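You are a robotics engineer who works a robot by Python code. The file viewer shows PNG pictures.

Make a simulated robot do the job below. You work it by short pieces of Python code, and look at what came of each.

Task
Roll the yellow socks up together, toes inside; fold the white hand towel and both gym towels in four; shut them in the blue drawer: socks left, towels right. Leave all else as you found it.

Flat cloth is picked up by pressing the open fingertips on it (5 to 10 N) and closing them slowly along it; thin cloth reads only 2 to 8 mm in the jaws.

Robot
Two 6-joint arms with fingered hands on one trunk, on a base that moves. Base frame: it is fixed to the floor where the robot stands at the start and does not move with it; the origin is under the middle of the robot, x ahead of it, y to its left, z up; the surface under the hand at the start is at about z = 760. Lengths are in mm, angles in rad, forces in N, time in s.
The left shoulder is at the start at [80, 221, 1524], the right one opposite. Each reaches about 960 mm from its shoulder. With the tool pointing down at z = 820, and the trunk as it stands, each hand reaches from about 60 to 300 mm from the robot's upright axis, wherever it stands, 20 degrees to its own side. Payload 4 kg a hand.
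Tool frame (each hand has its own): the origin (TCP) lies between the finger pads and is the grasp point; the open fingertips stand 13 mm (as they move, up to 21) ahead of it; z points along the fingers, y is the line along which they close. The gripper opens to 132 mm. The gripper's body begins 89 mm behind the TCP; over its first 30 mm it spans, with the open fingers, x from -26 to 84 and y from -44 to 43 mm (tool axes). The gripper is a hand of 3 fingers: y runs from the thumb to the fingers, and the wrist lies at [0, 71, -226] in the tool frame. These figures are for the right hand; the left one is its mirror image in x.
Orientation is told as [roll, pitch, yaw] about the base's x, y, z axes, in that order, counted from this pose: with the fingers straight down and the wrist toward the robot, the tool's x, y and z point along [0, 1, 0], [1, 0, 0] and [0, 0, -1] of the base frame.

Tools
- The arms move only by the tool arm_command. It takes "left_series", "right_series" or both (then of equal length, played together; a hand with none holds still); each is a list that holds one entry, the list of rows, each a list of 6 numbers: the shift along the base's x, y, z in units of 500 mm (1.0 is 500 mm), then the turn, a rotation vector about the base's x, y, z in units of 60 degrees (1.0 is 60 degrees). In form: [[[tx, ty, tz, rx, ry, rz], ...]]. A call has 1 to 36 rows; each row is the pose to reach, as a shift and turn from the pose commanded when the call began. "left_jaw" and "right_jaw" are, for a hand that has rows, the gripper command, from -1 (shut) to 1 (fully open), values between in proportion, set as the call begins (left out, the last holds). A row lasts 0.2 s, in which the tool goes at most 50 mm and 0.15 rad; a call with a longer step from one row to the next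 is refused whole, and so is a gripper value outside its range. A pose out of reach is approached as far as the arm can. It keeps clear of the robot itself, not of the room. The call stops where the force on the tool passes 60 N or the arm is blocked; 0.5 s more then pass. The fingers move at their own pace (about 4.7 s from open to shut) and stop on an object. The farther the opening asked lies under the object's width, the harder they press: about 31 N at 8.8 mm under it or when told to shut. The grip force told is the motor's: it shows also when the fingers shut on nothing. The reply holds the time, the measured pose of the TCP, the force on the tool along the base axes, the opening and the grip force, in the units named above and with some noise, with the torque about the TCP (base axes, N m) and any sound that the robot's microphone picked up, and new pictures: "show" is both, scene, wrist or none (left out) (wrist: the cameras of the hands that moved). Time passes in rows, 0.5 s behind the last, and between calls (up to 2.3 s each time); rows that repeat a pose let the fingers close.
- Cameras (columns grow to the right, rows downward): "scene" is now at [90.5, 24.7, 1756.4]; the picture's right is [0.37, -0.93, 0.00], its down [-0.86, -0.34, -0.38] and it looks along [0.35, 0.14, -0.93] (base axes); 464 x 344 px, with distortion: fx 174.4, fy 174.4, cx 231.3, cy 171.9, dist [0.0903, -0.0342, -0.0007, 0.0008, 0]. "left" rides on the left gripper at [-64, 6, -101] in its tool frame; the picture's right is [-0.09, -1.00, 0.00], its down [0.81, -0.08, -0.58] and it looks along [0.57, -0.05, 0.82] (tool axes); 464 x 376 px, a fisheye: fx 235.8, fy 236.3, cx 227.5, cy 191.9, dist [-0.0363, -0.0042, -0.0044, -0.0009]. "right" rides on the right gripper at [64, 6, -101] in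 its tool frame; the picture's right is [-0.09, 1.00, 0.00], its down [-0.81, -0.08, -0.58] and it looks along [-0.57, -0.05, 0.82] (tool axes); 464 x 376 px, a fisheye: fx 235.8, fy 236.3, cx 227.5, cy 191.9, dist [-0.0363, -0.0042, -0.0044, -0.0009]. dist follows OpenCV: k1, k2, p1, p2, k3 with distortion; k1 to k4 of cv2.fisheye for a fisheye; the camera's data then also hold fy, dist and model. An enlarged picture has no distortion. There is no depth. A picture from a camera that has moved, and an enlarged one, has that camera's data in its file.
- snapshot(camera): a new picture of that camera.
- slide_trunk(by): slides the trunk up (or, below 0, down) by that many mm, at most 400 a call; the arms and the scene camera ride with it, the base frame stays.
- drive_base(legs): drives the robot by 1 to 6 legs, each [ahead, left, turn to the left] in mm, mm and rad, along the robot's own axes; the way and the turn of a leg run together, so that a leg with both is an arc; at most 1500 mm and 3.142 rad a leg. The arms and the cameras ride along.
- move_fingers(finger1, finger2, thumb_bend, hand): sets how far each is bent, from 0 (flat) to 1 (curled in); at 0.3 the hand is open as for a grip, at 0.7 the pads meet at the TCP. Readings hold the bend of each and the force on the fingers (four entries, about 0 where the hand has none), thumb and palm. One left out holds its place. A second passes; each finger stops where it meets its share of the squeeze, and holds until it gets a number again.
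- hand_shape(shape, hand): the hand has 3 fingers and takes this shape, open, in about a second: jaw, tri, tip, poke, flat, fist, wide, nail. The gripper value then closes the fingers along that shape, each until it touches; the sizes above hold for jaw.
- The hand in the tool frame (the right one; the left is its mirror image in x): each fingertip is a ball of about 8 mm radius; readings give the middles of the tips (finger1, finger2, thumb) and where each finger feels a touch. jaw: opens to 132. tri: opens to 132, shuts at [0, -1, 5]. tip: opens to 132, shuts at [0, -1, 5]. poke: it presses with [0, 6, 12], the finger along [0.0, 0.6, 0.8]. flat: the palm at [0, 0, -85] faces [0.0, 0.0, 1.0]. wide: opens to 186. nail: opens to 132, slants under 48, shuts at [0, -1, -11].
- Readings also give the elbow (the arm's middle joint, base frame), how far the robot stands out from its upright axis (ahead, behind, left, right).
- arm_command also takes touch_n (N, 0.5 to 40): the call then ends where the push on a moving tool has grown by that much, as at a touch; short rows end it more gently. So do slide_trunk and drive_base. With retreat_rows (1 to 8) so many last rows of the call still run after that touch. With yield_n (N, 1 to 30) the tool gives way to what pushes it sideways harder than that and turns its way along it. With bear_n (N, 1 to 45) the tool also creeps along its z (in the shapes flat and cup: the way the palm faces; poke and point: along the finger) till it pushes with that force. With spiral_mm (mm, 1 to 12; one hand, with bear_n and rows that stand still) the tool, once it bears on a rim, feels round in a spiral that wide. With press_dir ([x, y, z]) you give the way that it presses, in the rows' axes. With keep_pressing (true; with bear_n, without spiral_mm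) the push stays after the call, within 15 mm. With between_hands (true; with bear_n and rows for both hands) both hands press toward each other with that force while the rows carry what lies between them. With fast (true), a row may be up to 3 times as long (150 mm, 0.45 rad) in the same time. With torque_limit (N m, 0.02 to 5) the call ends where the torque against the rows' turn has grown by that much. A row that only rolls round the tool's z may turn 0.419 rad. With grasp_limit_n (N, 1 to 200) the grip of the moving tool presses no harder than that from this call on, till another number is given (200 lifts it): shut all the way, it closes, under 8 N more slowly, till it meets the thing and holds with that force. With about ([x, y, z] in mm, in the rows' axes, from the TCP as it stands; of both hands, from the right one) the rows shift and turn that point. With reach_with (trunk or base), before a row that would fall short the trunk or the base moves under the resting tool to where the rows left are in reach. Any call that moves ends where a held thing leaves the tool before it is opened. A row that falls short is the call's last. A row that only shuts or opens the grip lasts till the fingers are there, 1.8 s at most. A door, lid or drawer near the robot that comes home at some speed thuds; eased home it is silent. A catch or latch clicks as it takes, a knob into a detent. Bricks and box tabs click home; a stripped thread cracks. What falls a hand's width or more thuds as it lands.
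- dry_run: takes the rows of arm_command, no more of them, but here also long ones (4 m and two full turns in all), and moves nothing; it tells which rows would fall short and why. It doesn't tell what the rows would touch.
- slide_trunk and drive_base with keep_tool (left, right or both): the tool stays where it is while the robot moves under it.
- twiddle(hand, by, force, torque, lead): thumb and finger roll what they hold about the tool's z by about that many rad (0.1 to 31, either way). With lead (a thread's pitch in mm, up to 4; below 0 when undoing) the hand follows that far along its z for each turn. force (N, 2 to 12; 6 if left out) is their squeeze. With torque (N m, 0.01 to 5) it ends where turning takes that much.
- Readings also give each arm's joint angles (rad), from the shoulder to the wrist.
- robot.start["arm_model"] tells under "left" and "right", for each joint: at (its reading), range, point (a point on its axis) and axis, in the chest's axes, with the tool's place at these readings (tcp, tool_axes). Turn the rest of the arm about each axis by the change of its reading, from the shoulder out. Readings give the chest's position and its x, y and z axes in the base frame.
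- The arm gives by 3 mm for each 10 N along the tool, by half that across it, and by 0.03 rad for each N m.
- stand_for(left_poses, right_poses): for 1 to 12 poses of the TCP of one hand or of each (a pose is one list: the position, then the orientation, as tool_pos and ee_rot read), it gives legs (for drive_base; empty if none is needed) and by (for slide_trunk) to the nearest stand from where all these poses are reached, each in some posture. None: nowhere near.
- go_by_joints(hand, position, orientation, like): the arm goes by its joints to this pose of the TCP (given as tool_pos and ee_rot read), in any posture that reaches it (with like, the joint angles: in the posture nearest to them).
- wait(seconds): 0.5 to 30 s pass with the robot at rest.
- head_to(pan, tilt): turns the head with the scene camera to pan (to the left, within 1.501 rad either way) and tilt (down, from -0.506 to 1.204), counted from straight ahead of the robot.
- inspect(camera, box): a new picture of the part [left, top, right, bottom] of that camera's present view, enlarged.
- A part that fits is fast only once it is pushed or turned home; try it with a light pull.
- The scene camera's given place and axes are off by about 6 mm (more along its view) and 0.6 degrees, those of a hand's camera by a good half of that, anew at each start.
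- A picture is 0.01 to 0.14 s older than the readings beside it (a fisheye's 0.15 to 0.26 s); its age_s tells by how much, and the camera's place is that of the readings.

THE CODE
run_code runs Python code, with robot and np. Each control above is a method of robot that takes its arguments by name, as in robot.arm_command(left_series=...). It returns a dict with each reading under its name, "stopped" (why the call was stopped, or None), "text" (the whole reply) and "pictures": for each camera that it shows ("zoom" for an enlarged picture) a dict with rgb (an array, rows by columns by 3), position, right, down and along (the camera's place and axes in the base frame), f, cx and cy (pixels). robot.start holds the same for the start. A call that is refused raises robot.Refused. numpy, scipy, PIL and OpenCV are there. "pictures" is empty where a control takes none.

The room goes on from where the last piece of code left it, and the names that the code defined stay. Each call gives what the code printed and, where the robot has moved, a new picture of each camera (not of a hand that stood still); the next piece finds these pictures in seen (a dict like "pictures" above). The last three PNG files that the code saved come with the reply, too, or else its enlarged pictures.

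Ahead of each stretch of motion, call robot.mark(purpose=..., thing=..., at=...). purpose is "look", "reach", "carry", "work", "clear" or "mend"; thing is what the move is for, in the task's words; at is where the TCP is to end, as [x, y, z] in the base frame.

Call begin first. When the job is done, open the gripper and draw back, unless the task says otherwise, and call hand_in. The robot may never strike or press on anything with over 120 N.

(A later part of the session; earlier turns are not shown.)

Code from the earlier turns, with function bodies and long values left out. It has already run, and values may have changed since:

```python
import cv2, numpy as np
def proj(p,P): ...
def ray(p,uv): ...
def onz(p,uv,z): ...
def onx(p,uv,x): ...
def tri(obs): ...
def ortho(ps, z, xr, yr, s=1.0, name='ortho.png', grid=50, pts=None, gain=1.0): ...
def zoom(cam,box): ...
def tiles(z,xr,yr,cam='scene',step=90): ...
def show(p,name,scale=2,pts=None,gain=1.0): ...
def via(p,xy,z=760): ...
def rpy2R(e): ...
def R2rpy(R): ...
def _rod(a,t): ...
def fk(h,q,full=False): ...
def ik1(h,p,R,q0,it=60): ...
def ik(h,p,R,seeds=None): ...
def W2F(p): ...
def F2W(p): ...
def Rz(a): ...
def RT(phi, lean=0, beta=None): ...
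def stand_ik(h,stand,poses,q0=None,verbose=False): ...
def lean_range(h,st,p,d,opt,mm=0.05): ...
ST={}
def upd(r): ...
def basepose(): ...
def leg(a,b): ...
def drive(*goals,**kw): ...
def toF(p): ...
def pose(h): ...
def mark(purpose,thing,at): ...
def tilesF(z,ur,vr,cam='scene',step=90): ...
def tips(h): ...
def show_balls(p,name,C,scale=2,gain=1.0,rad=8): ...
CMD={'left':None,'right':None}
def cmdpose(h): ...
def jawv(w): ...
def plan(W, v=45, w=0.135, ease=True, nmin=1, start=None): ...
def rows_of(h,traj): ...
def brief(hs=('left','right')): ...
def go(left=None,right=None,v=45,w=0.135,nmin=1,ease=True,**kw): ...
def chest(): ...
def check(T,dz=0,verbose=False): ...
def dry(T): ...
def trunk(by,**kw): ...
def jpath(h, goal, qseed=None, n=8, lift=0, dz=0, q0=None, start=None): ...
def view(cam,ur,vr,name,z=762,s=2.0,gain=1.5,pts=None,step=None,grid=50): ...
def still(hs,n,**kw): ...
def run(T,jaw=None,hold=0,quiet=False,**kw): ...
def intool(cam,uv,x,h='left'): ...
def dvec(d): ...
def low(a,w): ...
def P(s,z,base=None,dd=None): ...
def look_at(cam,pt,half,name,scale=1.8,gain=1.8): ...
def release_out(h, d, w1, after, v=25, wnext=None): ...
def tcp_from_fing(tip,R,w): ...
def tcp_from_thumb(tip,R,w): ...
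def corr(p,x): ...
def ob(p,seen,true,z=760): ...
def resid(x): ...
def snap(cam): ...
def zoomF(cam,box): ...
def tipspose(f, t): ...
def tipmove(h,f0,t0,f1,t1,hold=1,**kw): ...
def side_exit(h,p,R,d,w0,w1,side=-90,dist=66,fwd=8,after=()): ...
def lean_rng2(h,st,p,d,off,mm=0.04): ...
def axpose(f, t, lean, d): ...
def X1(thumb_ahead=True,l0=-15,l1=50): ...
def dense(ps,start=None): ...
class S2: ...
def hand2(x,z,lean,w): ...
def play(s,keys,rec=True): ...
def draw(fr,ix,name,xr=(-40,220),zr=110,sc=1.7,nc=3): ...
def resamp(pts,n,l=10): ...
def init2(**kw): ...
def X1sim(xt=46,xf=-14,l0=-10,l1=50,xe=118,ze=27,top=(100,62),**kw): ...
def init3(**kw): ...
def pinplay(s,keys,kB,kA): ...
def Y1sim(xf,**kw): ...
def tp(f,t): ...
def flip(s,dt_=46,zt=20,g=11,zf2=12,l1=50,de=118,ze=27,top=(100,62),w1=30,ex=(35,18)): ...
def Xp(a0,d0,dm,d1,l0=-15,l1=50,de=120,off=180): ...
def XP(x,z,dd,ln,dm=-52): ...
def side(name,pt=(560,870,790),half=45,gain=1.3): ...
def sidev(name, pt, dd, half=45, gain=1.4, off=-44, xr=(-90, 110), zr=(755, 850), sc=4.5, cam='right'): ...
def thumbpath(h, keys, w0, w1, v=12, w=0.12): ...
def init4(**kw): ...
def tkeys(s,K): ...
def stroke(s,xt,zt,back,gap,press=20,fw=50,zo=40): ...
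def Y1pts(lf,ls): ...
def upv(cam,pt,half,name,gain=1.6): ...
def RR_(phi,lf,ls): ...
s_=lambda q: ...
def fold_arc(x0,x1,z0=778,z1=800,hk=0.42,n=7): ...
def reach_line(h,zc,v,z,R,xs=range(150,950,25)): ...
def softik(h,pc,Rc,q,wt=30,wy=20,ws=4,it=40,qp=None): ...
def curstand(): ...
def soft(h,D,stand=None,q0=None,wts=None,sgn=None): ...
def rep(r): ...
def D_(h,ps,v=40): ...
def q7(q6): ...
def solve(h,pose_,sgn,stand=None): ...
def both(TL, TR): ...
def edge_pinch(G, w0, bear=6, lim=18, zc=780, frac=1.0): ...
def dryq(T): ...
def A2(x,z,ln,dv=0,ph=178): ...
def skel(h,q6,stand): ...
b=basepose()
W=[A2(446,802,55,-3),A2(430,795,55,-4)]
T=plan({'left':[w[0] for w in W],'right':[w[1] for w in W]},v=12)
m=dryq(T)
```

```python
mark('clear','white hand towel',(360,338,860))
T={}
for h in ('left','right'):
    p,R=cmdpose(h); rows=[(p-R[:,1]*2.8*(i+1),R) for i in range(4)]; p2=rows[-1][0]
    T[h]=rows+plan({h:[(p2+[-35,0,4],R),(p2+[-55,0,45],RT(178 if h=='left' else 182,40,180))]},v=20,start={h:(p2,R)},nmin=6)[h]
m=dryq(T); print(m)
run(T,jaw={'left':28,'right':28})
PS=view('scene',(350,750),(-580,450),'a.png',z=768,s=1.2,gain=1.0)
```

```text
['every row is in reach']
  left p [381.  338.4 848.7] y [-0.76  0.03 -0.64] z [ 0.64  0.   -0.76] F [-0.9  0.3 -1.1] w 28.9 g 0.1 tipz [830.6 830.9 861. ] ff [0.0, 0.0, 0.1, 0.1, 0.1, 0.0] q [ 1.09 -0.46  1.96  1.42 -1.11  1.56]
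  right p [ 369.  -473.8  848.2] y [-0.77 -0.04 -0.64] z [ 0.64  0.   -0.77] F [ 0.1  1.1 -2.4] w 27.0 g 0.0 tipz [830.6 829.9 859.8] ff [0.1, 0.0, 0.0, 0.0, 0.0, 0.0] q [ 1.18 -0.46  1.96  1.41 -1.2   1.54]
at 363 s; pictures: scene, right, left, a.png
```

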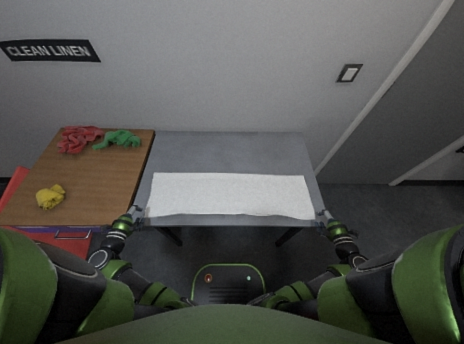

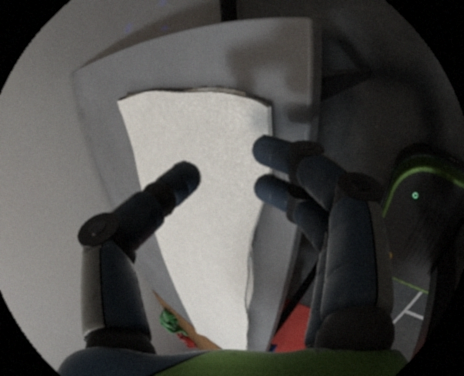

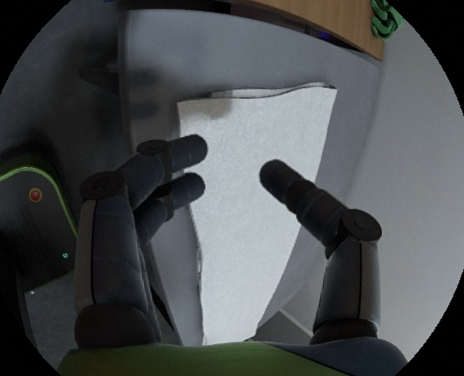

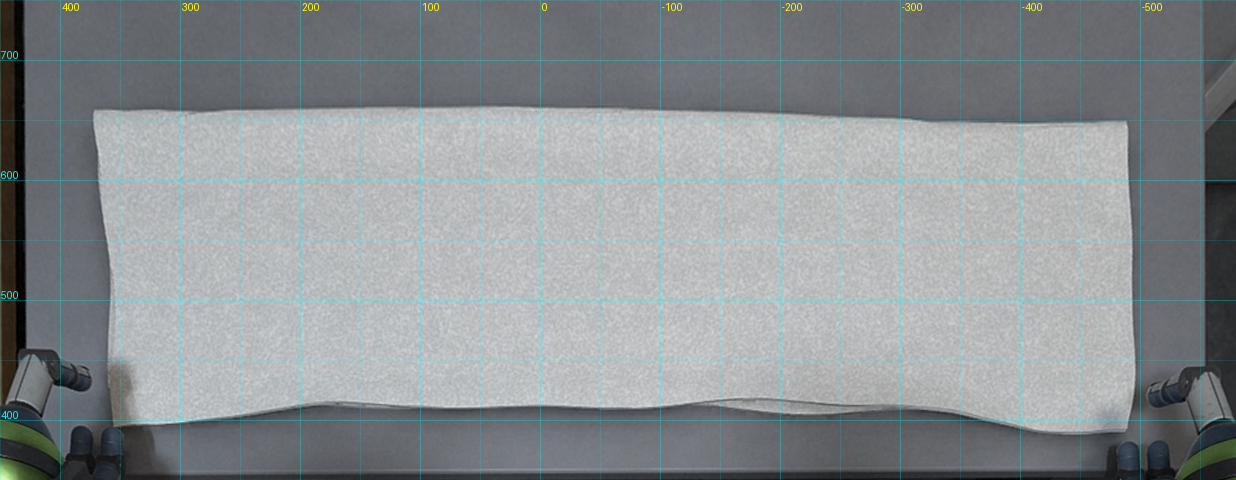

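```python
def segd(a,b,c,d_):
    t=np.linspace(0,1,8)[:,None]; A=a+(b-a)*t; e=d_-c; u=np.clip((A-c)@e/(e@e+1e-9),0,1)[:,None]; return np.linalg.norm(A-c-u*e,axis=1).min()
def caps(h,q,st):
    s=skel(h,q,st); u,v,psi,zc=st; Pp,Rr=fk(h,q7(q)); cam=s['tcp']+Rz(psi)@Rr@np.array([-64 if h=='left' else 64,6,-101.])
    return [(s['sh'],s['el'],62),(s['el'],s['fa'],62),(s['fa'],s['wr'],52),(s['wr'],s['w2'],48),(s['w2'],s['palm'],48),(s['palm'],s['tcp'],25),(cam,cam+1,24)],s
def clear2(qL,qR,st):
    cl,sl=caps('left',qL,st); cr,sr=caps('right',qR,st)
    dmin=min(segd(a,b,c,d_)-r1-r2 for a,b,r1 in cl for c,d_,r2 in cr)
    el=min(np.hypot(max(0,s['elc'][0]-20),s['elc'][1]) for s in (sl,sr))
    return dmin,el
def eval2(DL,DR,st,sg=(1,1),q0=(None,None),wts=None):
    rL=soft('left',DL,st,q0=q0[0],sgn=sg[0],wts=wts); rR=soft('right',DR,st,q0=q0[1],sgn=sg[1],wts=wts)
    c=np.array([clear2(a,b,st) for a,b in zip(rL[3][::2],rR[3][::2])]+[clear2(rL[3][-1],rR[3][-1],st)])
    dev=max(np.abs(rL[1]).max(),np.abs(rR[1]).max()); pe=max(rL[2].max(),rR[2].max())
    return rL,rR,dev,pe,c[:,0].min(),c[:,1].min()
def D2(pl,pr,v=45):
    T=plan({'left':pl[1:],'right':pr[1:]},start={'left':pl[0],'right':pr[0]},v=v); return [pl[0]]+T['left'],[pr[0]]+T['right']
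def B2(v,z,ln,ul=630,ur=455): return (np.array([ul,v,z],float),RT(90,ln,-90)),(np.array([ur,v,z],float),RT(-90,ln,-90))
res=[]
for psi,ua in ((0,110),(-20,75),(-40,40),(0,40)):
  for rel in (100,0,-100):
    vp=355-rel; W=[B2(355,776,0),B2(270,890,12),B2(150,990,25)]
    e1=eval2(*D2([w[0] for w in W],[w[1] for w in W]),(ua,vp,psi,1391))
    print(psi,ua,'pick rel',rel,'dev %.0f perr %.1f arms %.0f elbow %.0f'%e1[2:])
  for rel in (-200,-300,-400):
    vq=-455-rel; W=[B2(-235,990,25),B2(-380,880,40),B2(-455,798,50)]
    e2=eval2(*D2([w[0] for w in W],[w[1] for w in W]),(ua,vq,psi,1391))
    print(psi,ua,'  place rel',rel,'dev %.0f perr %.1f arms %.0f elbow %.0f'%e2[2:],'| L',rep(e2[0])[18:],'| R',rep(e2[1])[18:])
```

```text
0 110 pick rel 100 dev 10 perr 0.3 arms 25 elbow 211
0 110 pick rel 0 dev 28 perr 0.7 arms 39 elbow 165
0 110 pick rel -100 dev 45 perr 0.8 arms 39 elbow 157
0 110   place rel -200 dev 22 perr 5.9 arms 3 elbow 177 | L ] max tilt 17 yaw 13 end [17. 13.] perr 5.9 dq 0.41 | R ] max tilt 8 yaw 22 end [ 8. 22.] perr 0.2 dq 0.16
0 110   place rel -300 dev 38 perr 0.9 arms 33 elbow 160 | L ] max tilt 36 yaw 25 end [36. 25.] perr 0.9 dq 0.38 | R ] max tilt 12 yaw 38 end [12. 38.] perr 0.3 dq 0.16
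0 110   place rel -400 dev 59 perr 22.2 arms 72 elbow 156 | L max tilt 59 yaw 33 end [59. 33.] perr 22.2 dq 0.43 | R ] max tilt 16 yaw 49 end [12. 49.] perr 0.6 dq 0.19
-20 75 pick rel 100 dev 7 perr 0.1 arms 10 elbow 177
-20 75 pick rel 0 dev 13 perr 0.1 arms 39 elbow 204
-20 75 pick rel -100 dev 26 perr 0.1 arms 39 elbow 222
-20 75   place rel -200 dev 14 perr 0.2 arms -6 elbow 216 | L ] max tilt 14 yaw 7 end [9. 6.] perr 0.2 dq 0.43 | R ] max tilt 2 yaw 8 end [2. 8.] perr 0.0 dq 0.16
-20 75   place rel -300 dev 25 perr 0.5 arms 25 elbow 234 | L ] max tilt 25 yaw 17 end [25. 17.] perr 0.5 dq 0.38 | R max tilt 5 yaw 21 end [ 5. 21.] perr 0.1 dq 0.17
-20 75   place rel -400 dev 44 perr 7.0 arms 51 elbow 246 | L max tilt 44 yaw 27 end [44. 27.] perr 7.0 dq 0.42 | R ] max tilt 7 yaw 31 end [ 7. 31.] perr 0.2 dq 0.21
-40 40 pick rel 100 dev 12 perr 0.2 arms -16 elbow 147
-40 40 pick rel 0 dev 8 perr 0.1 arms 24 elbow 172
-40 40 pick rel -100 dev 18 perr 0.1 arms 39 elbow 201
-40 40   place rel -200 dev 17 perr 0.2 arms -25 elbow 194 | L ] max tilt 17 yaw 7 end [1. 1.] perr 0.2 dq 0.32 | R max tilt 2 yaw 4 end [2. 4.] perr 0.0 dq 0.32
-40 40   place rel -300 dev 13 perr 0.2 arms 10 elbow 226 | L ] max tilt 13 yaw 9 end [13.  9.] perr 0.2 dq 0.37 | R max tilt 6 yaw 11 end [ 6. 11.] perr 0.1 dq 0.47
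-40 40   place rel -400 dev 29 perr 6.2 arms 40 elbow 257 | L ] max tilt 29 yaw 18 end [29. 18.] perr 6.2 dq 0.43 | R max tilt 12 yaw 22 end [12. 22.] perr 1.2 dq 0.49
0 40 pick rel 100 dev 2 perr 0.0 arms 29 elbow 213
0 40 pick rel 0 dev 18 perr 0.1 arms 39 elbow 227
0 40 pick rel -100 dev 33 perr 0.2 arms 39 elbow 222
0 40   place rel -200 dev 26 perr 6.2 arms 1 elbow 230 | L ] max tilt 26 yaw 22 end [26. 22.] perr 6.2 dq 0.37 | R ] max tilt 4 yaw 14 end [ 4. 14.] perr 0.1 dq 0.13
0 40   place rel -300 dev 51 perr 10.9 arms 31 elbow 223 | L max tilt 51 yaw 31 end [51. 31.] perr 10.9 dq 0.36 | R max tilt 7 yaw 28 end [ 7. 28.] perr 0.2 dq 0.16
0 40   place rel -400 dev 75 perr 84.1 arms 54 elbow 222 | L max tilt 75 yaw 37 end [75. 37.] perr 84.1 dq 0.51 | R ] max tilt 8 yaw 38 end [ 8. 38.] perr 0.2 dq 0.19
at 363 s; pictures: none, as the robot has not moved
```

```python
W1=[B2(350,776,0),B2(285,870,12),B2(195,940,25)]; W2=[B2(-275,940,25),B2(-390,870,38),B2(-455,800,48)]
for ua in (65,):
    e1=eval2(*D2([w[0] for w in W1],[w[1] for w in W1]),(ua,295,-20,1391)); print('dev %.0f perr %.1f arms %.0f elbow %.0f'%e1[2:],rep(e1[0]),rep(e1[1]))
    e2=eval2(*D2([w[0] for w in W2],[w[1] for w in W2]),(ua,-175,-20,1391)); print('dev %.0f perr %.1f arms %.0f elbow %.0f'%e2[2:],rep(e2[0]),rep(e2[1]))
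mark('reach','white hand towel (left end)',(630,350,780))
drive((60,290,-20)); CMD['left']=CMD['right']=None; brief()
GL=(np.array([628,352,820.]),RT(90)); GR=(np.array([457,345,820.]),RT(-90))
T=plan({'left':[((600,440,860),RT(125,18,160)),GL],'right':[((400,100,870),RT(225,18,160)),GR]},v=45,w=.14)
check(T); print(dryq(T))
```

```text
dev 0 perr 0.0 arms 26 elbow 190 start dev [ 0. -0.] max tilt 0 yaw 0 end [0. 0.] perr 0.0 dq 0.12 start dev [ 0. -0.] max tilt 0 yaw 0 end [0. 0.] perr 0.0 dq 0.13
dev 21 perr 0.4 arms 35 elbow 236 start dev [0. 0.] max tilt 21 yaw 14 end [21. 14.] perr 0.4 dq 0.39 start dev [0. 0.] max tilt 4 yaw 17 end [ 4. 17.] perr 0.1 dq 0.16
drive [[-10.65 360.59  -0.35]] stopped None -> [ 55.8 287.7 -19.7]
  left p [545.3 540.8 849.8] y [-0.7   0.3  -0.64] z [ 0.61 -0.22 -0.76] F [-0.9  0.4 -1.6] w 28.9 g 0.0 tipz [831.8 832.  862.1] ff [0.1, 0.0, 0.0, 0.1, 0.1, 0.0] q [ 1.09 -0.46  1.96  1.41 -1.12  1.55]
  right p [ 256.6 -218.1  848. ] y [-0.73  0.23 -0.64] z [ 0.61 -0.22 -0.76] F [ 0.6  1.7 -2.9] w 27.0 g 0.0 tipz [830.4 829.7 859.7] ff [0.0, 0.0, 0.0, 0.0, 0.1, 0.1] q [ 1.18 -0.46  1.96  1.41 -1.2   1.54]
 check left rows 16 margin 0.38 at 15 err 0.000 maxdq 0.08 q end [ 0.23  0.12  1.62  0.7  -1.63  1.77]
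 check right rows 16 margin 0.32 at 6 err 0.000 maxdq 0.23 q end [-0.85  0.21  1.51  0.61 -1.38  2.06]
["left hand would fall short: row 4, 5, 6, 7, 8, 9, 10 (row 4: the arm would meet the robot's body; short by 16.0 mm and 0.087 rad; another posture of the arm reaches the last pose; with reach_with the robot looks for a place from which the rows are in reach)", "right hand would fall short: row 2, 3, 4, 5, 6, 7, 8, 9, 10, 11, 12, 13, 14, 15, 16 (row 2: the arm would meet the robot's body; short by 23.0 mm and 0.07 rad; another posture of the arm reaches the last pose; with reach_with the robot looks for a place from which the rows are in reach)"]
at 365 s; pictures: scene, right, left
```

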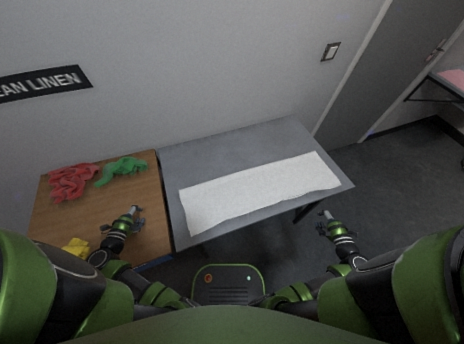

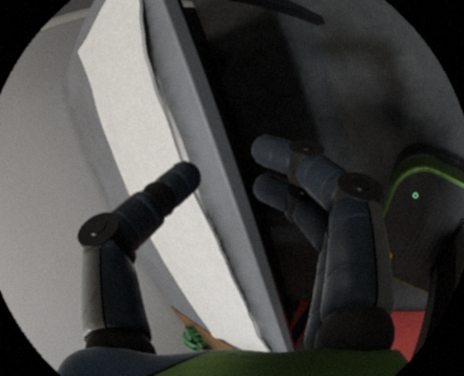

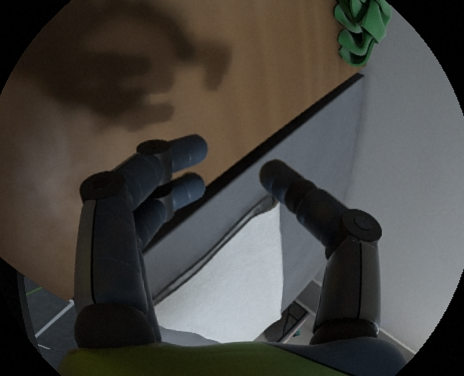

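```python
view('scene',(370,700),(250,420),'a.png',z=768,s=2.6,gain=1.0,step=35)
view('scene',(370,700),(-560,-390),'b.png',z=768,s=2.6,gain=1.0,step=35)
view('left',(370,700),(250,420),'c.png',z=766,s=2.6,gain=1.0)
def movej(G,sg=None,lift=20,v=45,w=.14,n=10,pre=None):
    T={}
    for h,g in G.items():
        q,dev,pe=solve(h,g,(sg or {}).get(h,np.sign(ST[h+'_joint angles'][6])))
        if np.abs(dev).max()>1.5 or pe>1: print('goal off',h,dev,pe)
        st=None; head=[]
        W=jpath(h,g,qseed=q,n=n,lift=lift if np.isscalar(lift) else lift[h])
        T[h]=plan({h:W},v=v,w=w)[h]
    return both(T['left'],T['right']) if len(T)==2 else T
T=movej({'left':GL,'right':GR}); print(len(T['left']),dryq(T))
for h in T: print(np.round([p for p,_ in T[h]][::2]).tolist())
```

```text
17 ['every row is in reach']
[[549.0, 536.0, 849.0], [561.0, 516.0, 845.0], [573.0, 494.0, 841.0], [585.0, 471.0, 837.0], [595.0, 447.0, 832.0], [605.0, 423.0, 827.0], [614.0, 398.0, 822.0], [623.0, 369.0, 820.0], [628.0, 352.0, 820.0]]
[[271.0, -211.0, 846.0], [330.0, -175.0, 838.0], [385.0, -126.0, 831.0], [433.0, -62.0, 826.0], [470.0, 17.0, 821.0], [492.0, 104.0, 818.0], [494.0, 194.0, 817.0], [479.0, 282.0, 818.0], [457.0, 345.0, 820.0]]
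at 365 s; pictures: scene, a.png, b.png, c.png
```

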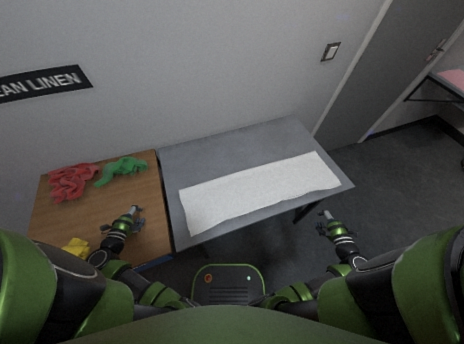

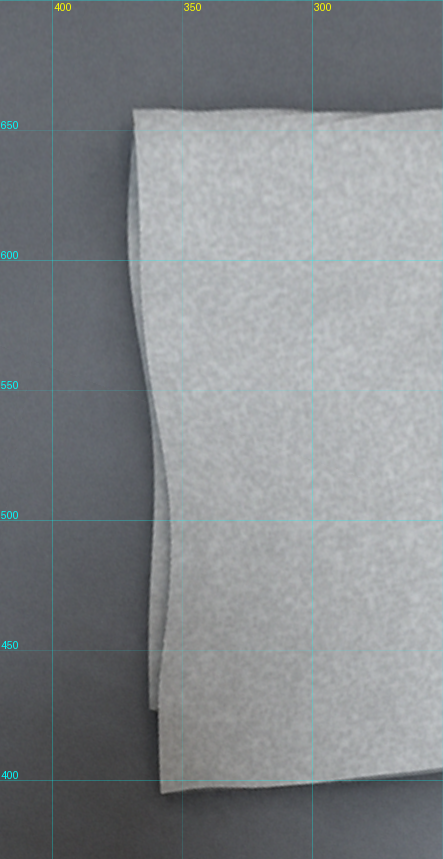

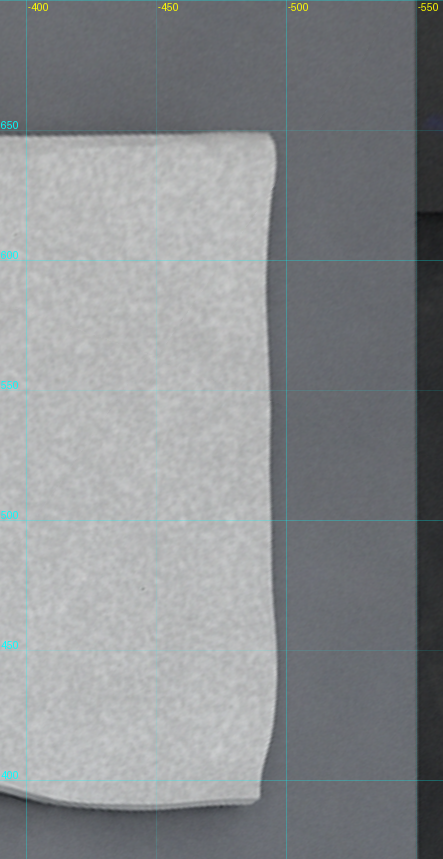

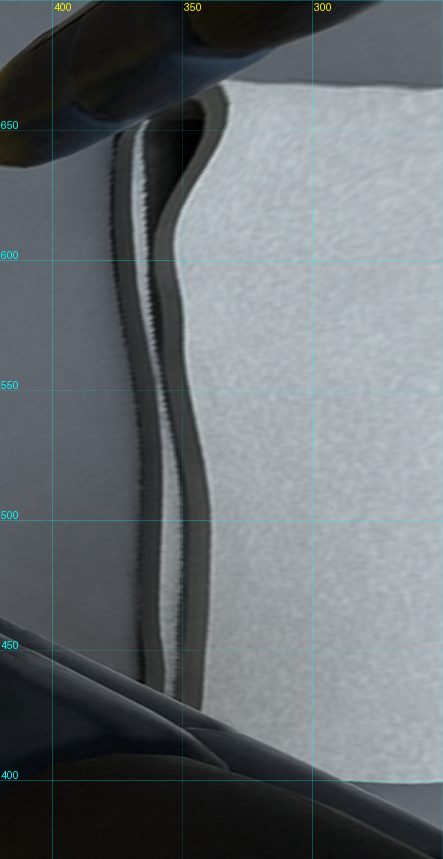

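```python
import inspect as _ins
print(brief() if callable(brief) else brief)
```

```text
  left p [545.3 540.8 849.8] y [-0.7   0.3  -0.64] z [ 0.61 -0.22 -0.76] F [-0.9  0.4 -1.6] w 28.9 g 0.0 tipz [831.8 832.  862.1] ff [0.1, 0.0, 0.0, 0.1, 0.1, 0.0] q [ 1.09 -0.46  1.96  1.41 -1.12  1.55]
  right p [ 256.6 -218.1  848. ] y [-0.73  0.23 -0.64] z [ 0.61 -0.22 -0.76] F [ 0.6  1.7 -2.9] w 27.0 g 0.0 tipz [830.4 829.7 859.7] ff [0.0, 0.0, 0.0, 0.0, 0.1, 0.1] q [ 1.18 -0.46  1.96  1.41 -1.2   1.54]
None
at 365 s; pictures: none, as the robot has not moved
```

```python
p=snap('scene'); show(p,'s.png',2)
ps=view('scene',(330,1020),(-560,1060),'top.png',s=0.9,grid=100)
print(len(T['left']), dryq(T))
```

```text
17 ['every row is in reach']
at 365 s; pictures: scene, s.png, top.png
```

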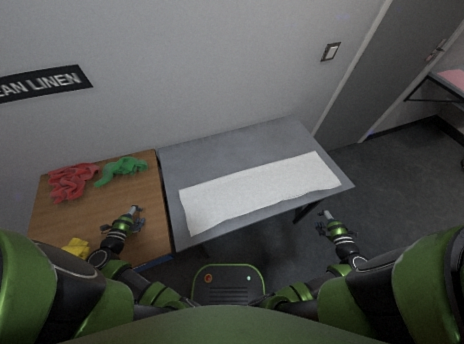

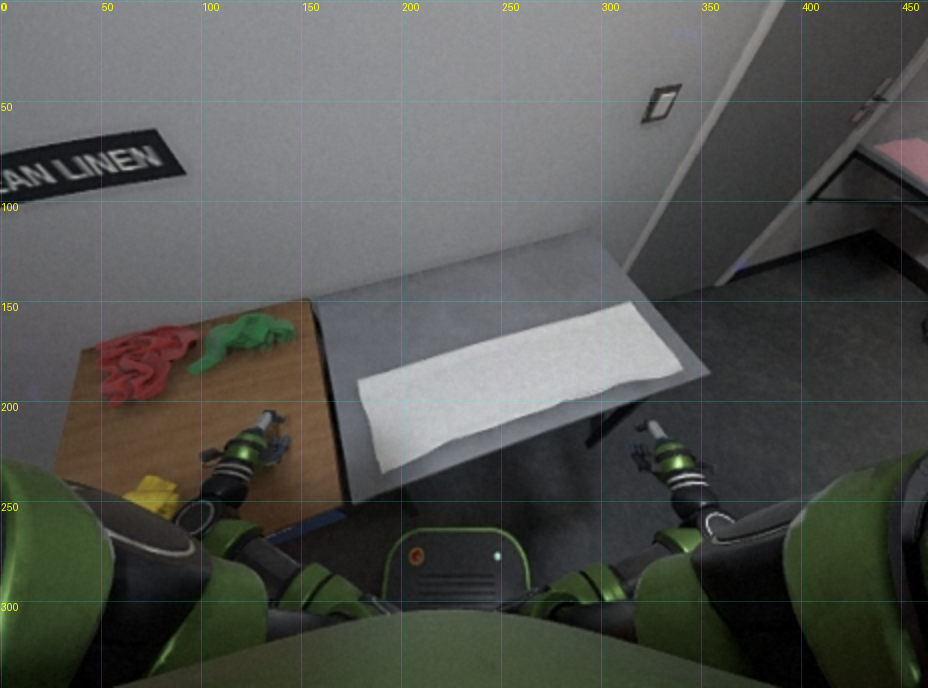

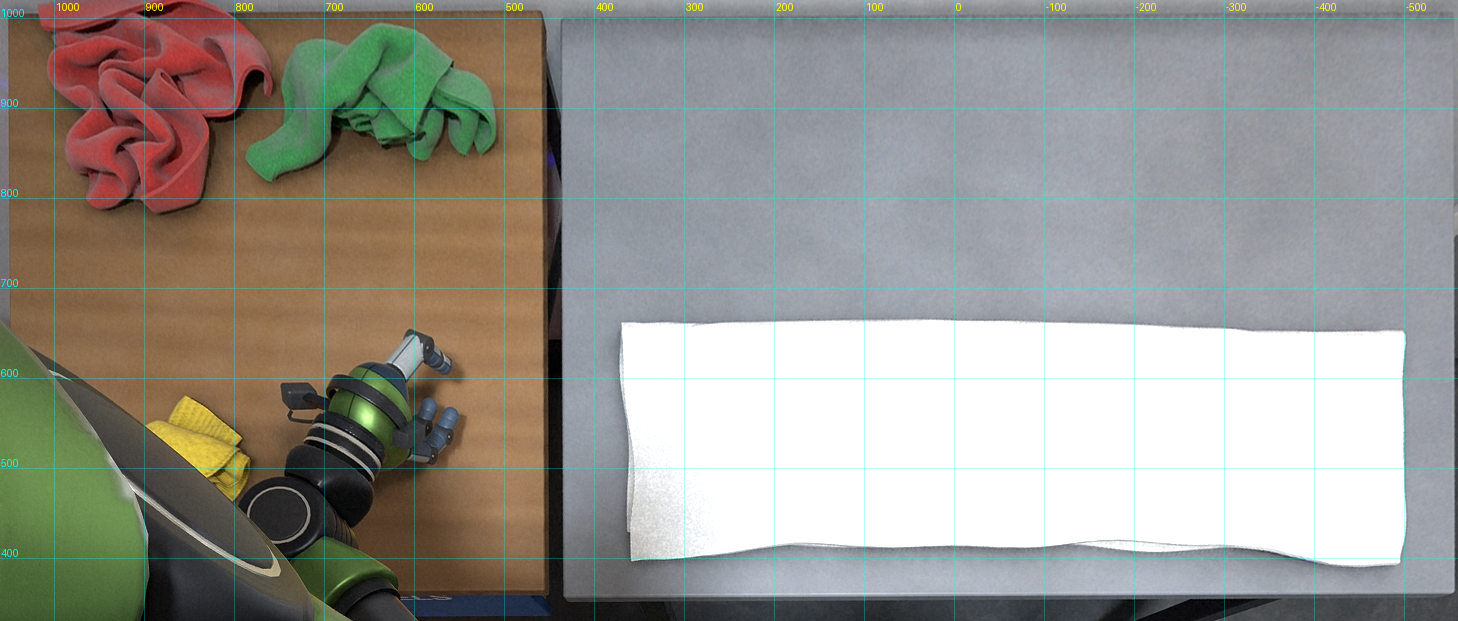

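```python
mark('reach','white hand towel',(628,352,780))
r=run(T,jaw={'left':55,'right':55})
print(tips('left'),tips('right'))
ps=view('scene',(380,720),(220,460),'top.png',s=2.5,gain=1.0,pts=np.r_[tips('left'),tips('right')])
view('left',(540,720),(260,440),'l.png',z=768,s=3,gain=1.0); view('right',(370,550),(260,440),'r.png',z=768,s=3,gain=1.0)
```

```text
left p [628.7 354.4 819.8] y [-0.  1. -0.] z [-0.   -0.01 -1.  ] F [-1.7 -0.2 -0.6] w 55.1 g 0.1 tipz [814.3 814.4 815.3] ff [0.0, 0.1, 0.0, 0.0, 0.0, 0.0] q [ 0.23  0.11  1.64  0.7  -1.64  1.77]
  right p [457.8 347.  820.2] y [-0. -1.  0.] z [-0. -0. -1.] F [0.1 0.2 0.5] w 54.6 g 0.2 tipz [815.5 815.4 815.7] ff [0.0, 0.2, 0.0, 0.0, 0.1, 0.1] q [-0.85  0.19  1.54  0.61 -1.38  2.07]
[[640.65 390.53 814.3 ]
 [615.95 389.03 814.35]
 [629.06 317.73 815.28]] [[470.02 312.21 815.47]
 [446.02 311.71 815.37]
 [457.73 383.81 815.73]]
at 370 s; pictures: scene, right, left, top.png, l.png, r.png
```

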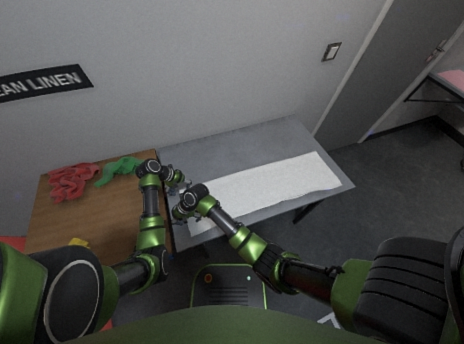

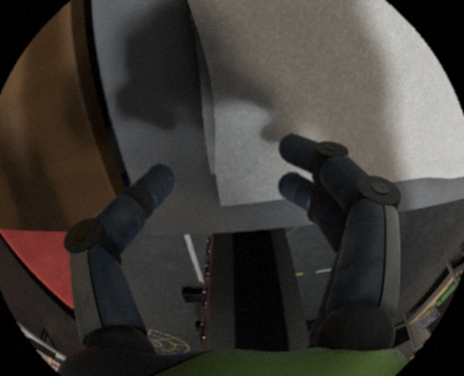

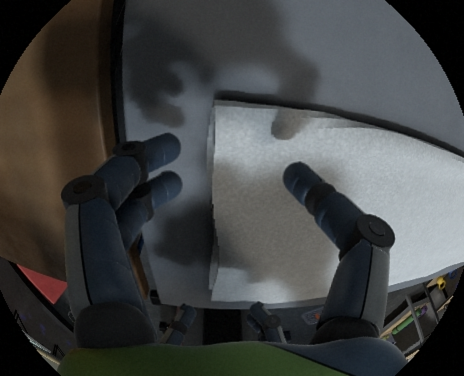

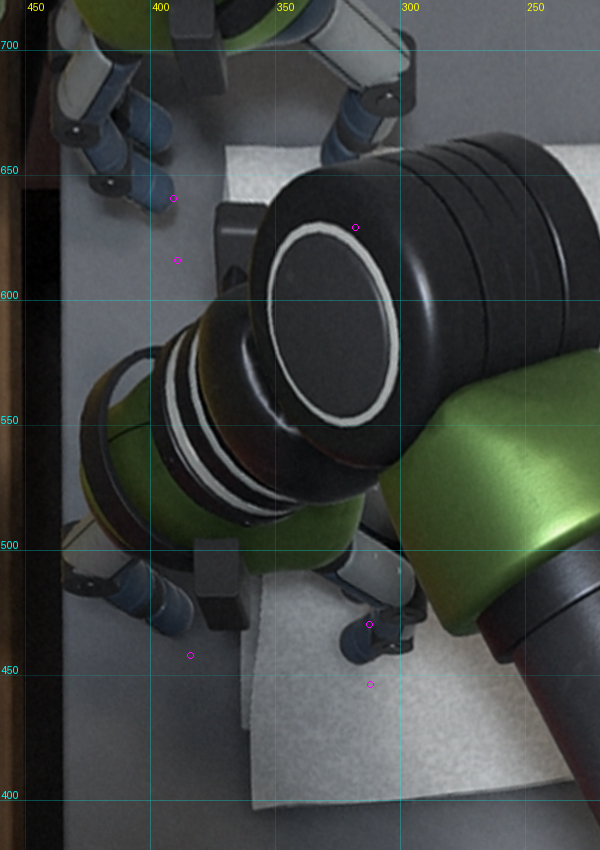

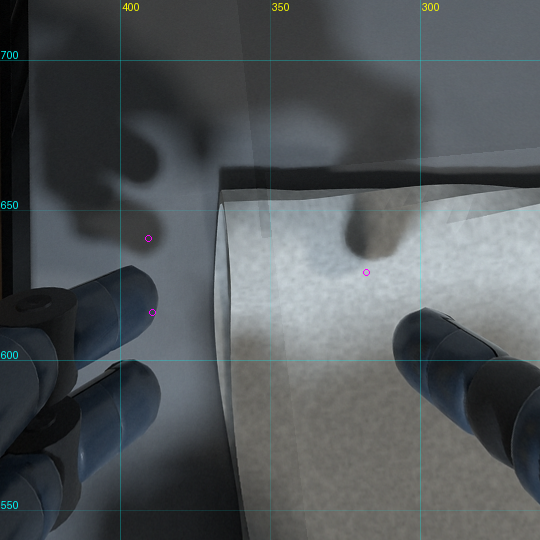

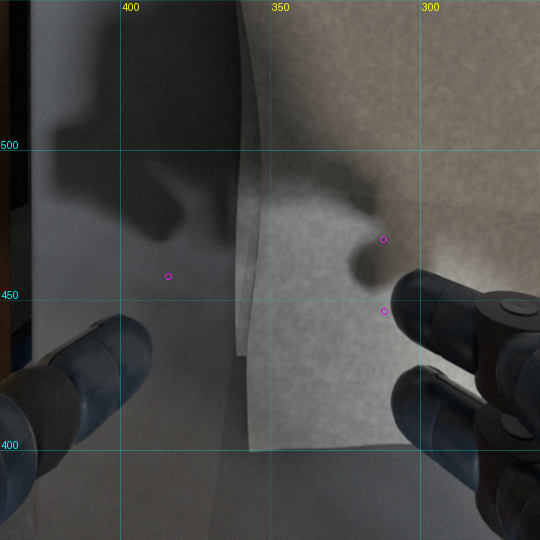

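```python
def edge_pinch(G,w0,bear=6,lim=18,zc=780,frac=1.0):
    # G: hand -> (xy,R); frac +1: fingers stay, thumb sweeps in; -1: the other way; may be a dict
    fr=frac if isinstance(frac,dict) else {h:frac for h in G}
    go(**{h:[((g[0][0],g[0][1],zc+12),g[1]),((g[0][0],g[0][1],zc),g[1])] for h,g in G.items()},v=16,quiet=True)
    still(list(G),3,bear_n=bear)
    n=int(np.ceil(w0/5.6))+1; T={}
    for h,g in G.items():
        p,_=pose(h); y=g[1][:,1].copy(); y[2]=0; y/=np.linalg.norm(y); p=np.array([g[0][0],g[0][1],p[2]])
        T[h]=[(p+y*fr[h]*min((w0-3)/2,2.8*(i+1)),g[1]) for i in range(n)]
    return run(T,bear_n=bear,jaw={h:0 for h in G},grasp_limit_n=lim)
r=edge_pinch({'left':((626,346),RT(90)),'right':((457,339),RT(-90))},55,zc=783,frac={'left':-1,'right':1})
upv('left',pose('left')[0],70,'l.png',1.1); upv('right',pose('right')[0],70,'r.png',1.1)
```

```text
note: ['left_mean force: [-1.66, -0.52, 2.19]', 'right_mean force: [0.32, 0.6, 1.62]']
  left p [626.5 347.2 777.9] y [-0.    1.   -0.01] z [-0.   -0.01 -1.  ] F [-2.4 -0.2  4.5] w 54.7 g 0.0 tipz [772.2 772.3 774.7] ff [0.0, 0.0, 0.0, 0.0, 0.1, 0.0] q [ 0.22  0.1   1.52  0.7  -1.53  1.7 ]
  right p [457.3 340.2 780.9] y [ 0. -1.  0.] z [ 0. -0. -1.] F [0.6 0.6 2.4] w 54.6 g 0.1 tipz [776.2 776.1 776.4] ff [0.1, 0.0, 0.1, 0.0, 0.0, 0.0] q [-0.84  0.19  1.43  0.62 -1.3   1.99]
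  left p [625.6 320.  779. ] y [-0.  1.  0.] z [ 0.    0.01 -1.  ] F [-1.8  0.   5.8] w 2.2 g 17.7 tipz [772.6 772.6 774.8] ff [0.0, 0.1, 0.0, 0.0, 0.0, 0.0] q [ 0.15  0.12  1.52  0.68 -1.49  1.76]
  right p [458.  313.2 780. ] y [-0. -1.  0.] z [ 0. -0. -1.] F [ 0.3 -1.   5.8] w 1.0 g 17.4 tipz [775.2 775.6 775.8] ff [0.0, 0.0, 0.0, 0.1, 0.1, 0.0] q [-0.78  0.15  1.47  0.64 -1.34  1.95]
at 375 s; pictures: scene, right, left, l.png, r.png
```

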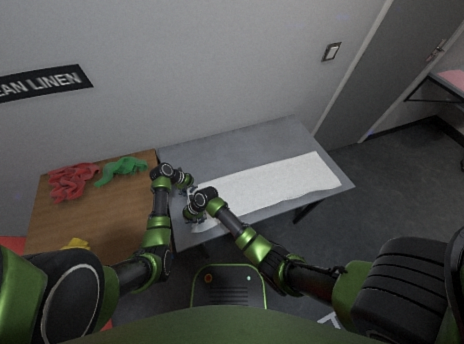

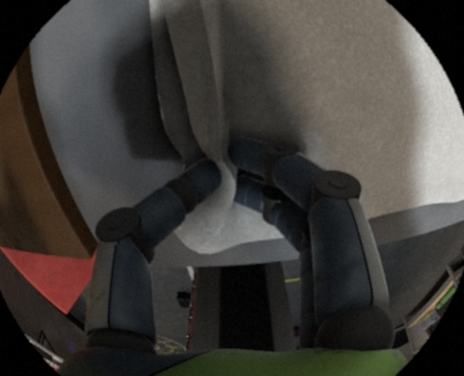

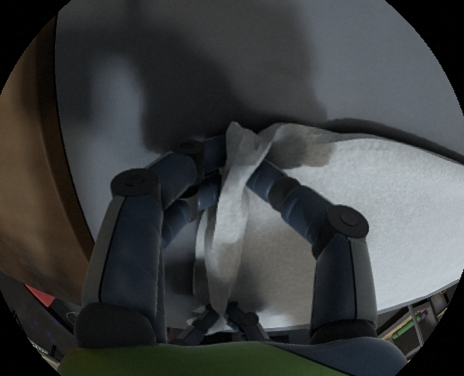

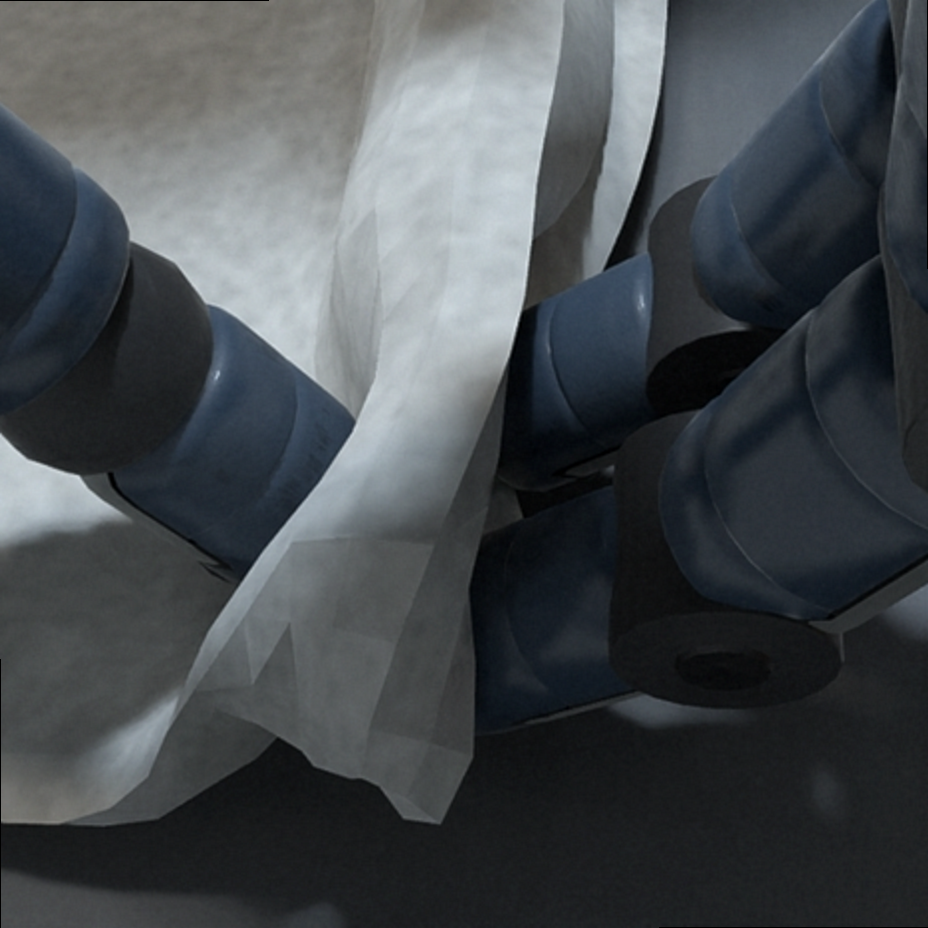

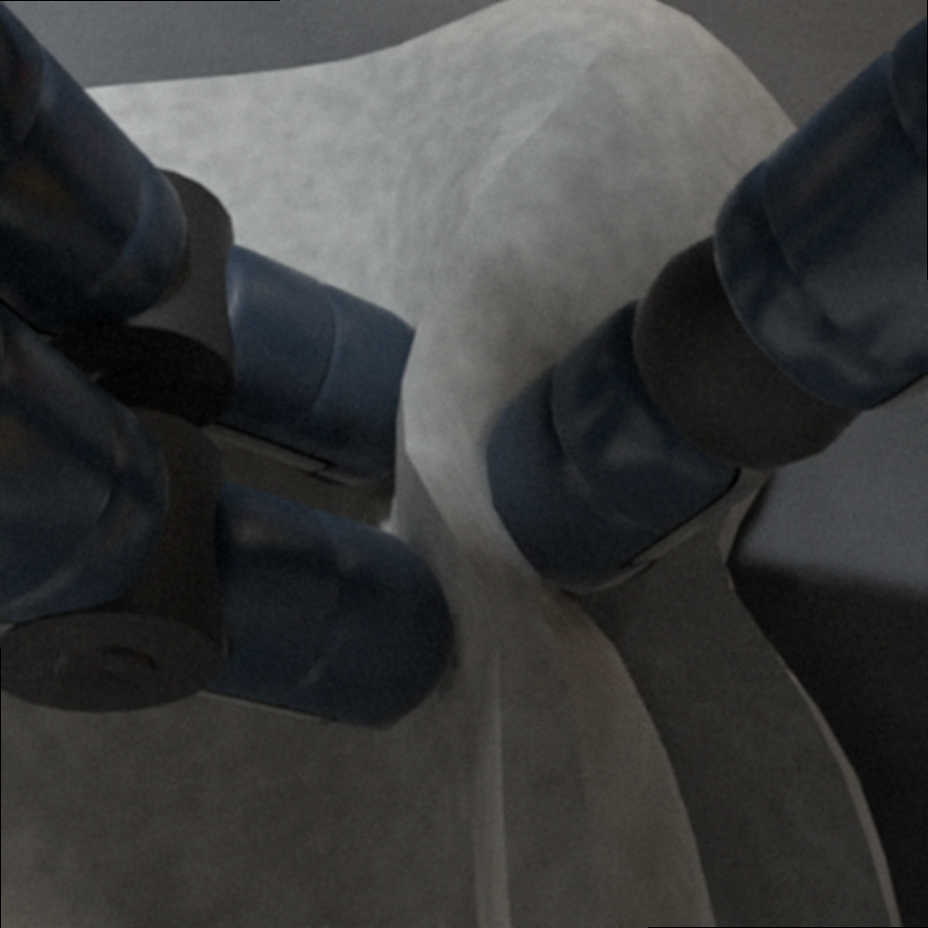

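```python
mark('work','white hand towel',(630,-455,800))
W1=[B2(300,835,6,627,457)]
T=plan({'left':[w[0] for w in W1],'right':[w[1] for w in W1]},v=25)
print(dryq(T))
r=run(T)
look_at('left',(540,320,790),130,'l.png',2,1.2); look_at('right',(500,320,790),130,'r.png',2,1.2)
```

```text
['every row is in reach']
  left p [625.9 300.2 833.8] y [0.   0.99 0.11] z [-0.    0.11 -0.99] F [-3.5  0.1 -1.1] w 3.6 g 18.2 tipz [827.9 829.2 829.9] ff [0.0, 0.0, 0.0, 0.1, 0.1, 0.0] q [ 0.05  0.15  1.65  0.56 -1.6   1.94]
  right p [457.1 299.8 834. ] y [-0.   -0.99 -0.11] z [ 0.    0.11 -0.99] F [ 2.3 -0.4 -0.3] w 1.0 g 18.3 tipz [828.7 828.7 831. ] ff [0.0, 0.0, 0.1, 0.0, 0.1, 0.0] q [-0.7   0.11  1.66  0.75 -1.45  1.96]
at 377 s; pictures: scene, right, left, l.png, r.png
```

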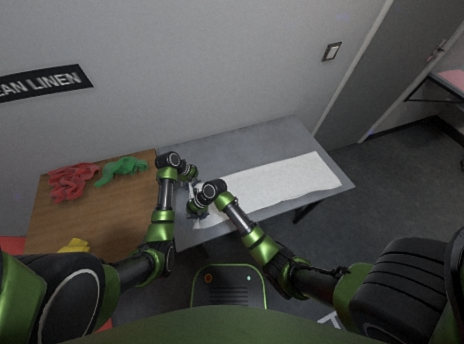

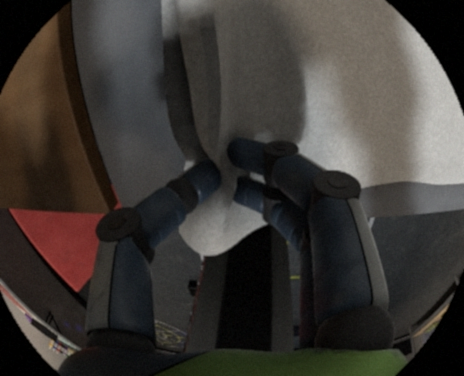

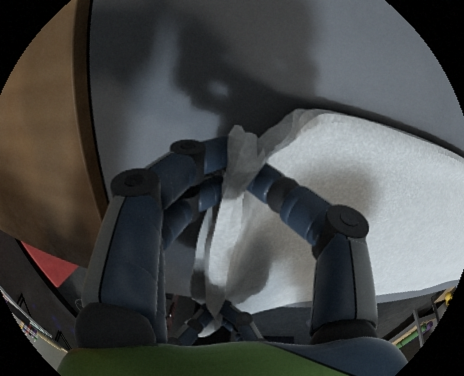

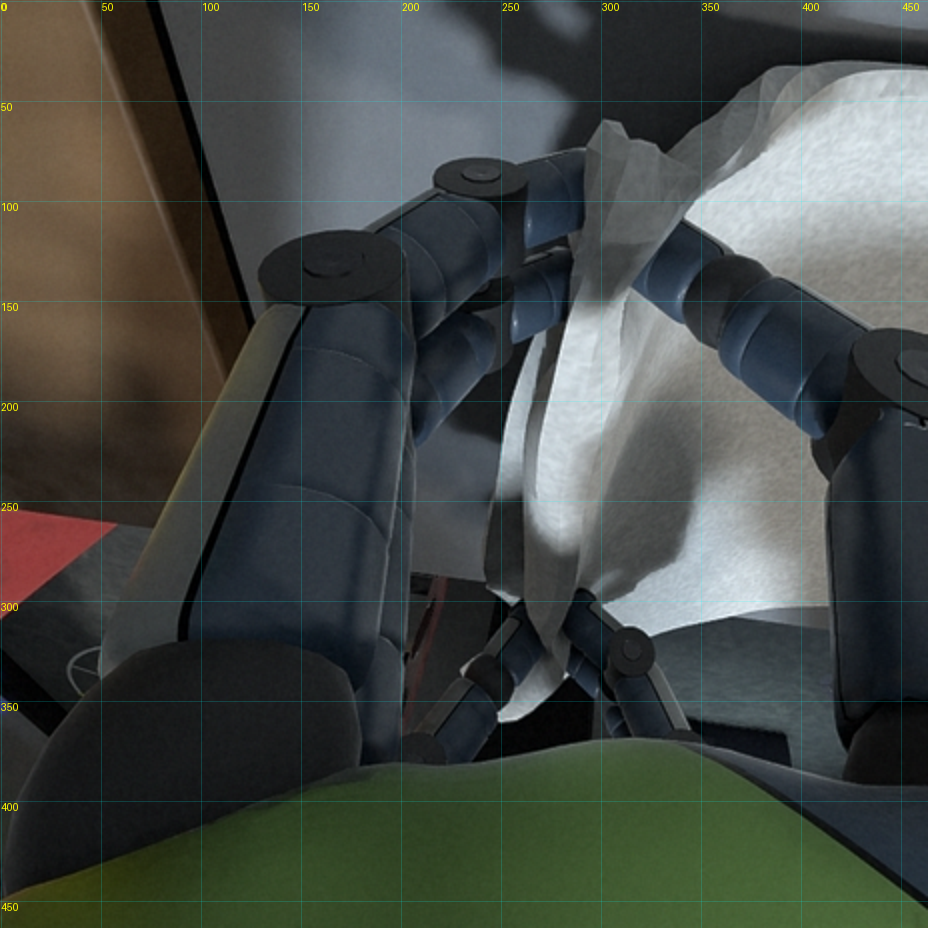

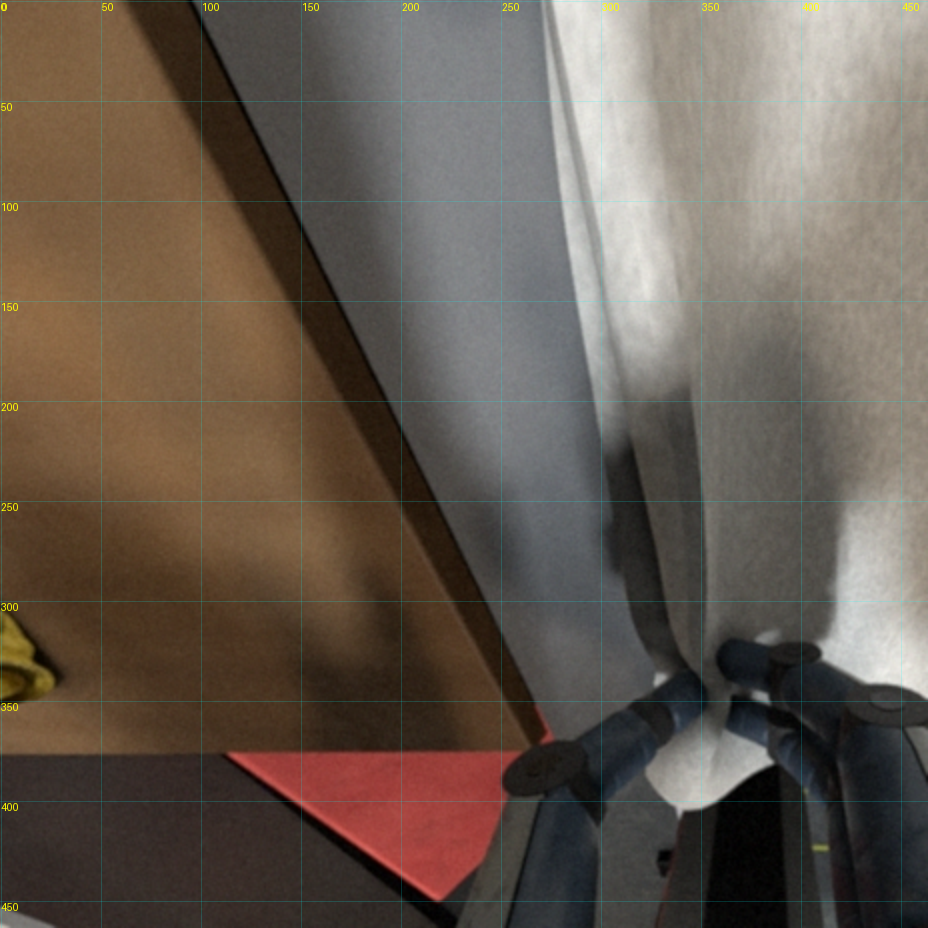

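```python
W1=[B2(262,885,14,625,459),B2(195,940,25,625,459)]
T1=plan({'left':[w[0] for w in W1],'right':[w[1] for w in W1]},v=36)
rL=soft('left',T1['left']); rR=soft('right',T1['right']); print(rep(rL)); print(rep(rR)); print(rL[3][-1].round(2),rR[3][-1].round(2))
T1={'left':rL[0],'right':rR[0]}; print(dryq(T1))
st=curstand(); print(st)
st2=(st[0],st[1]-463,st[2],st[3])
sh=np.array([0,-463,0])
W2=[B2(-390,870,38,622,455),B2(-455,802,48,620,452)]
DL,DR=D2([(T1['left'][-1][0]+sh,T1['left'][-1][1])]+[w[0] for w in W2],[(T1['right'][-1][0]+sh,T1['right'][-1][1])]+[w[1] for w in W2],v=30)
e=eval2(DL,DR,st2,q0=(q7(rL[3][-1]),q7(rR[3][-1])))
print(rep(e[0]),rep(e[1]),e[2:],e[0][3][-1].round(2),e[1][3][-1].round(2))
for r_ in e[:2]: print(r_[0][-1][1].T.round(2))
```

```text
start dev [0. 0.] max tilt 0 yaw 0 end [0. 0.] perr 0.0 dq 0.08
start dev [0. 0.] max tilt 0 yaw 0 end [0. 0.] perr 0.0 dq 0.09
[-0.29  0.43  1.56  0.22 -1.83  2.28] [-0.29  0.08  1.87  1.18 -1.77  1.91]
['every row is in reach']
(np.float64(61.436566585339065), np.float64(291.4317729524446), np.float64(-19.672982052693357), np.float64(1391.1000000000001))
start dev [0. 0.] max tilt 19 yaw 13 end [19. 13.] perr 6.0 dq 0.34 start dev [0. 0.] max tilt 4 yaw 18 end [ 4. 18.] perr 0.1 dq 0.12 (np.float64(19.3923551295635), np.float64(5.991971107987364), np.float64(29.99871991626317), np.float64(237.03695815683736)) [-0.61  0.88  0.33 -0.01 -0.99  2.32] [ 0.3   0.13  1.22  1.39 -1.87  1.32]
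[[-0.97  0.19 -0.18]
 [ 0.08  0.85  0.51]
 [ 0.25  0.48 -0.84]]
[[ 0.95 -0.31 -0.01]
 [-0.23 -0.68 -0.7 ]
 [ 0.21  0.67 -0.72]]
at 377 s; pictures: scene
```

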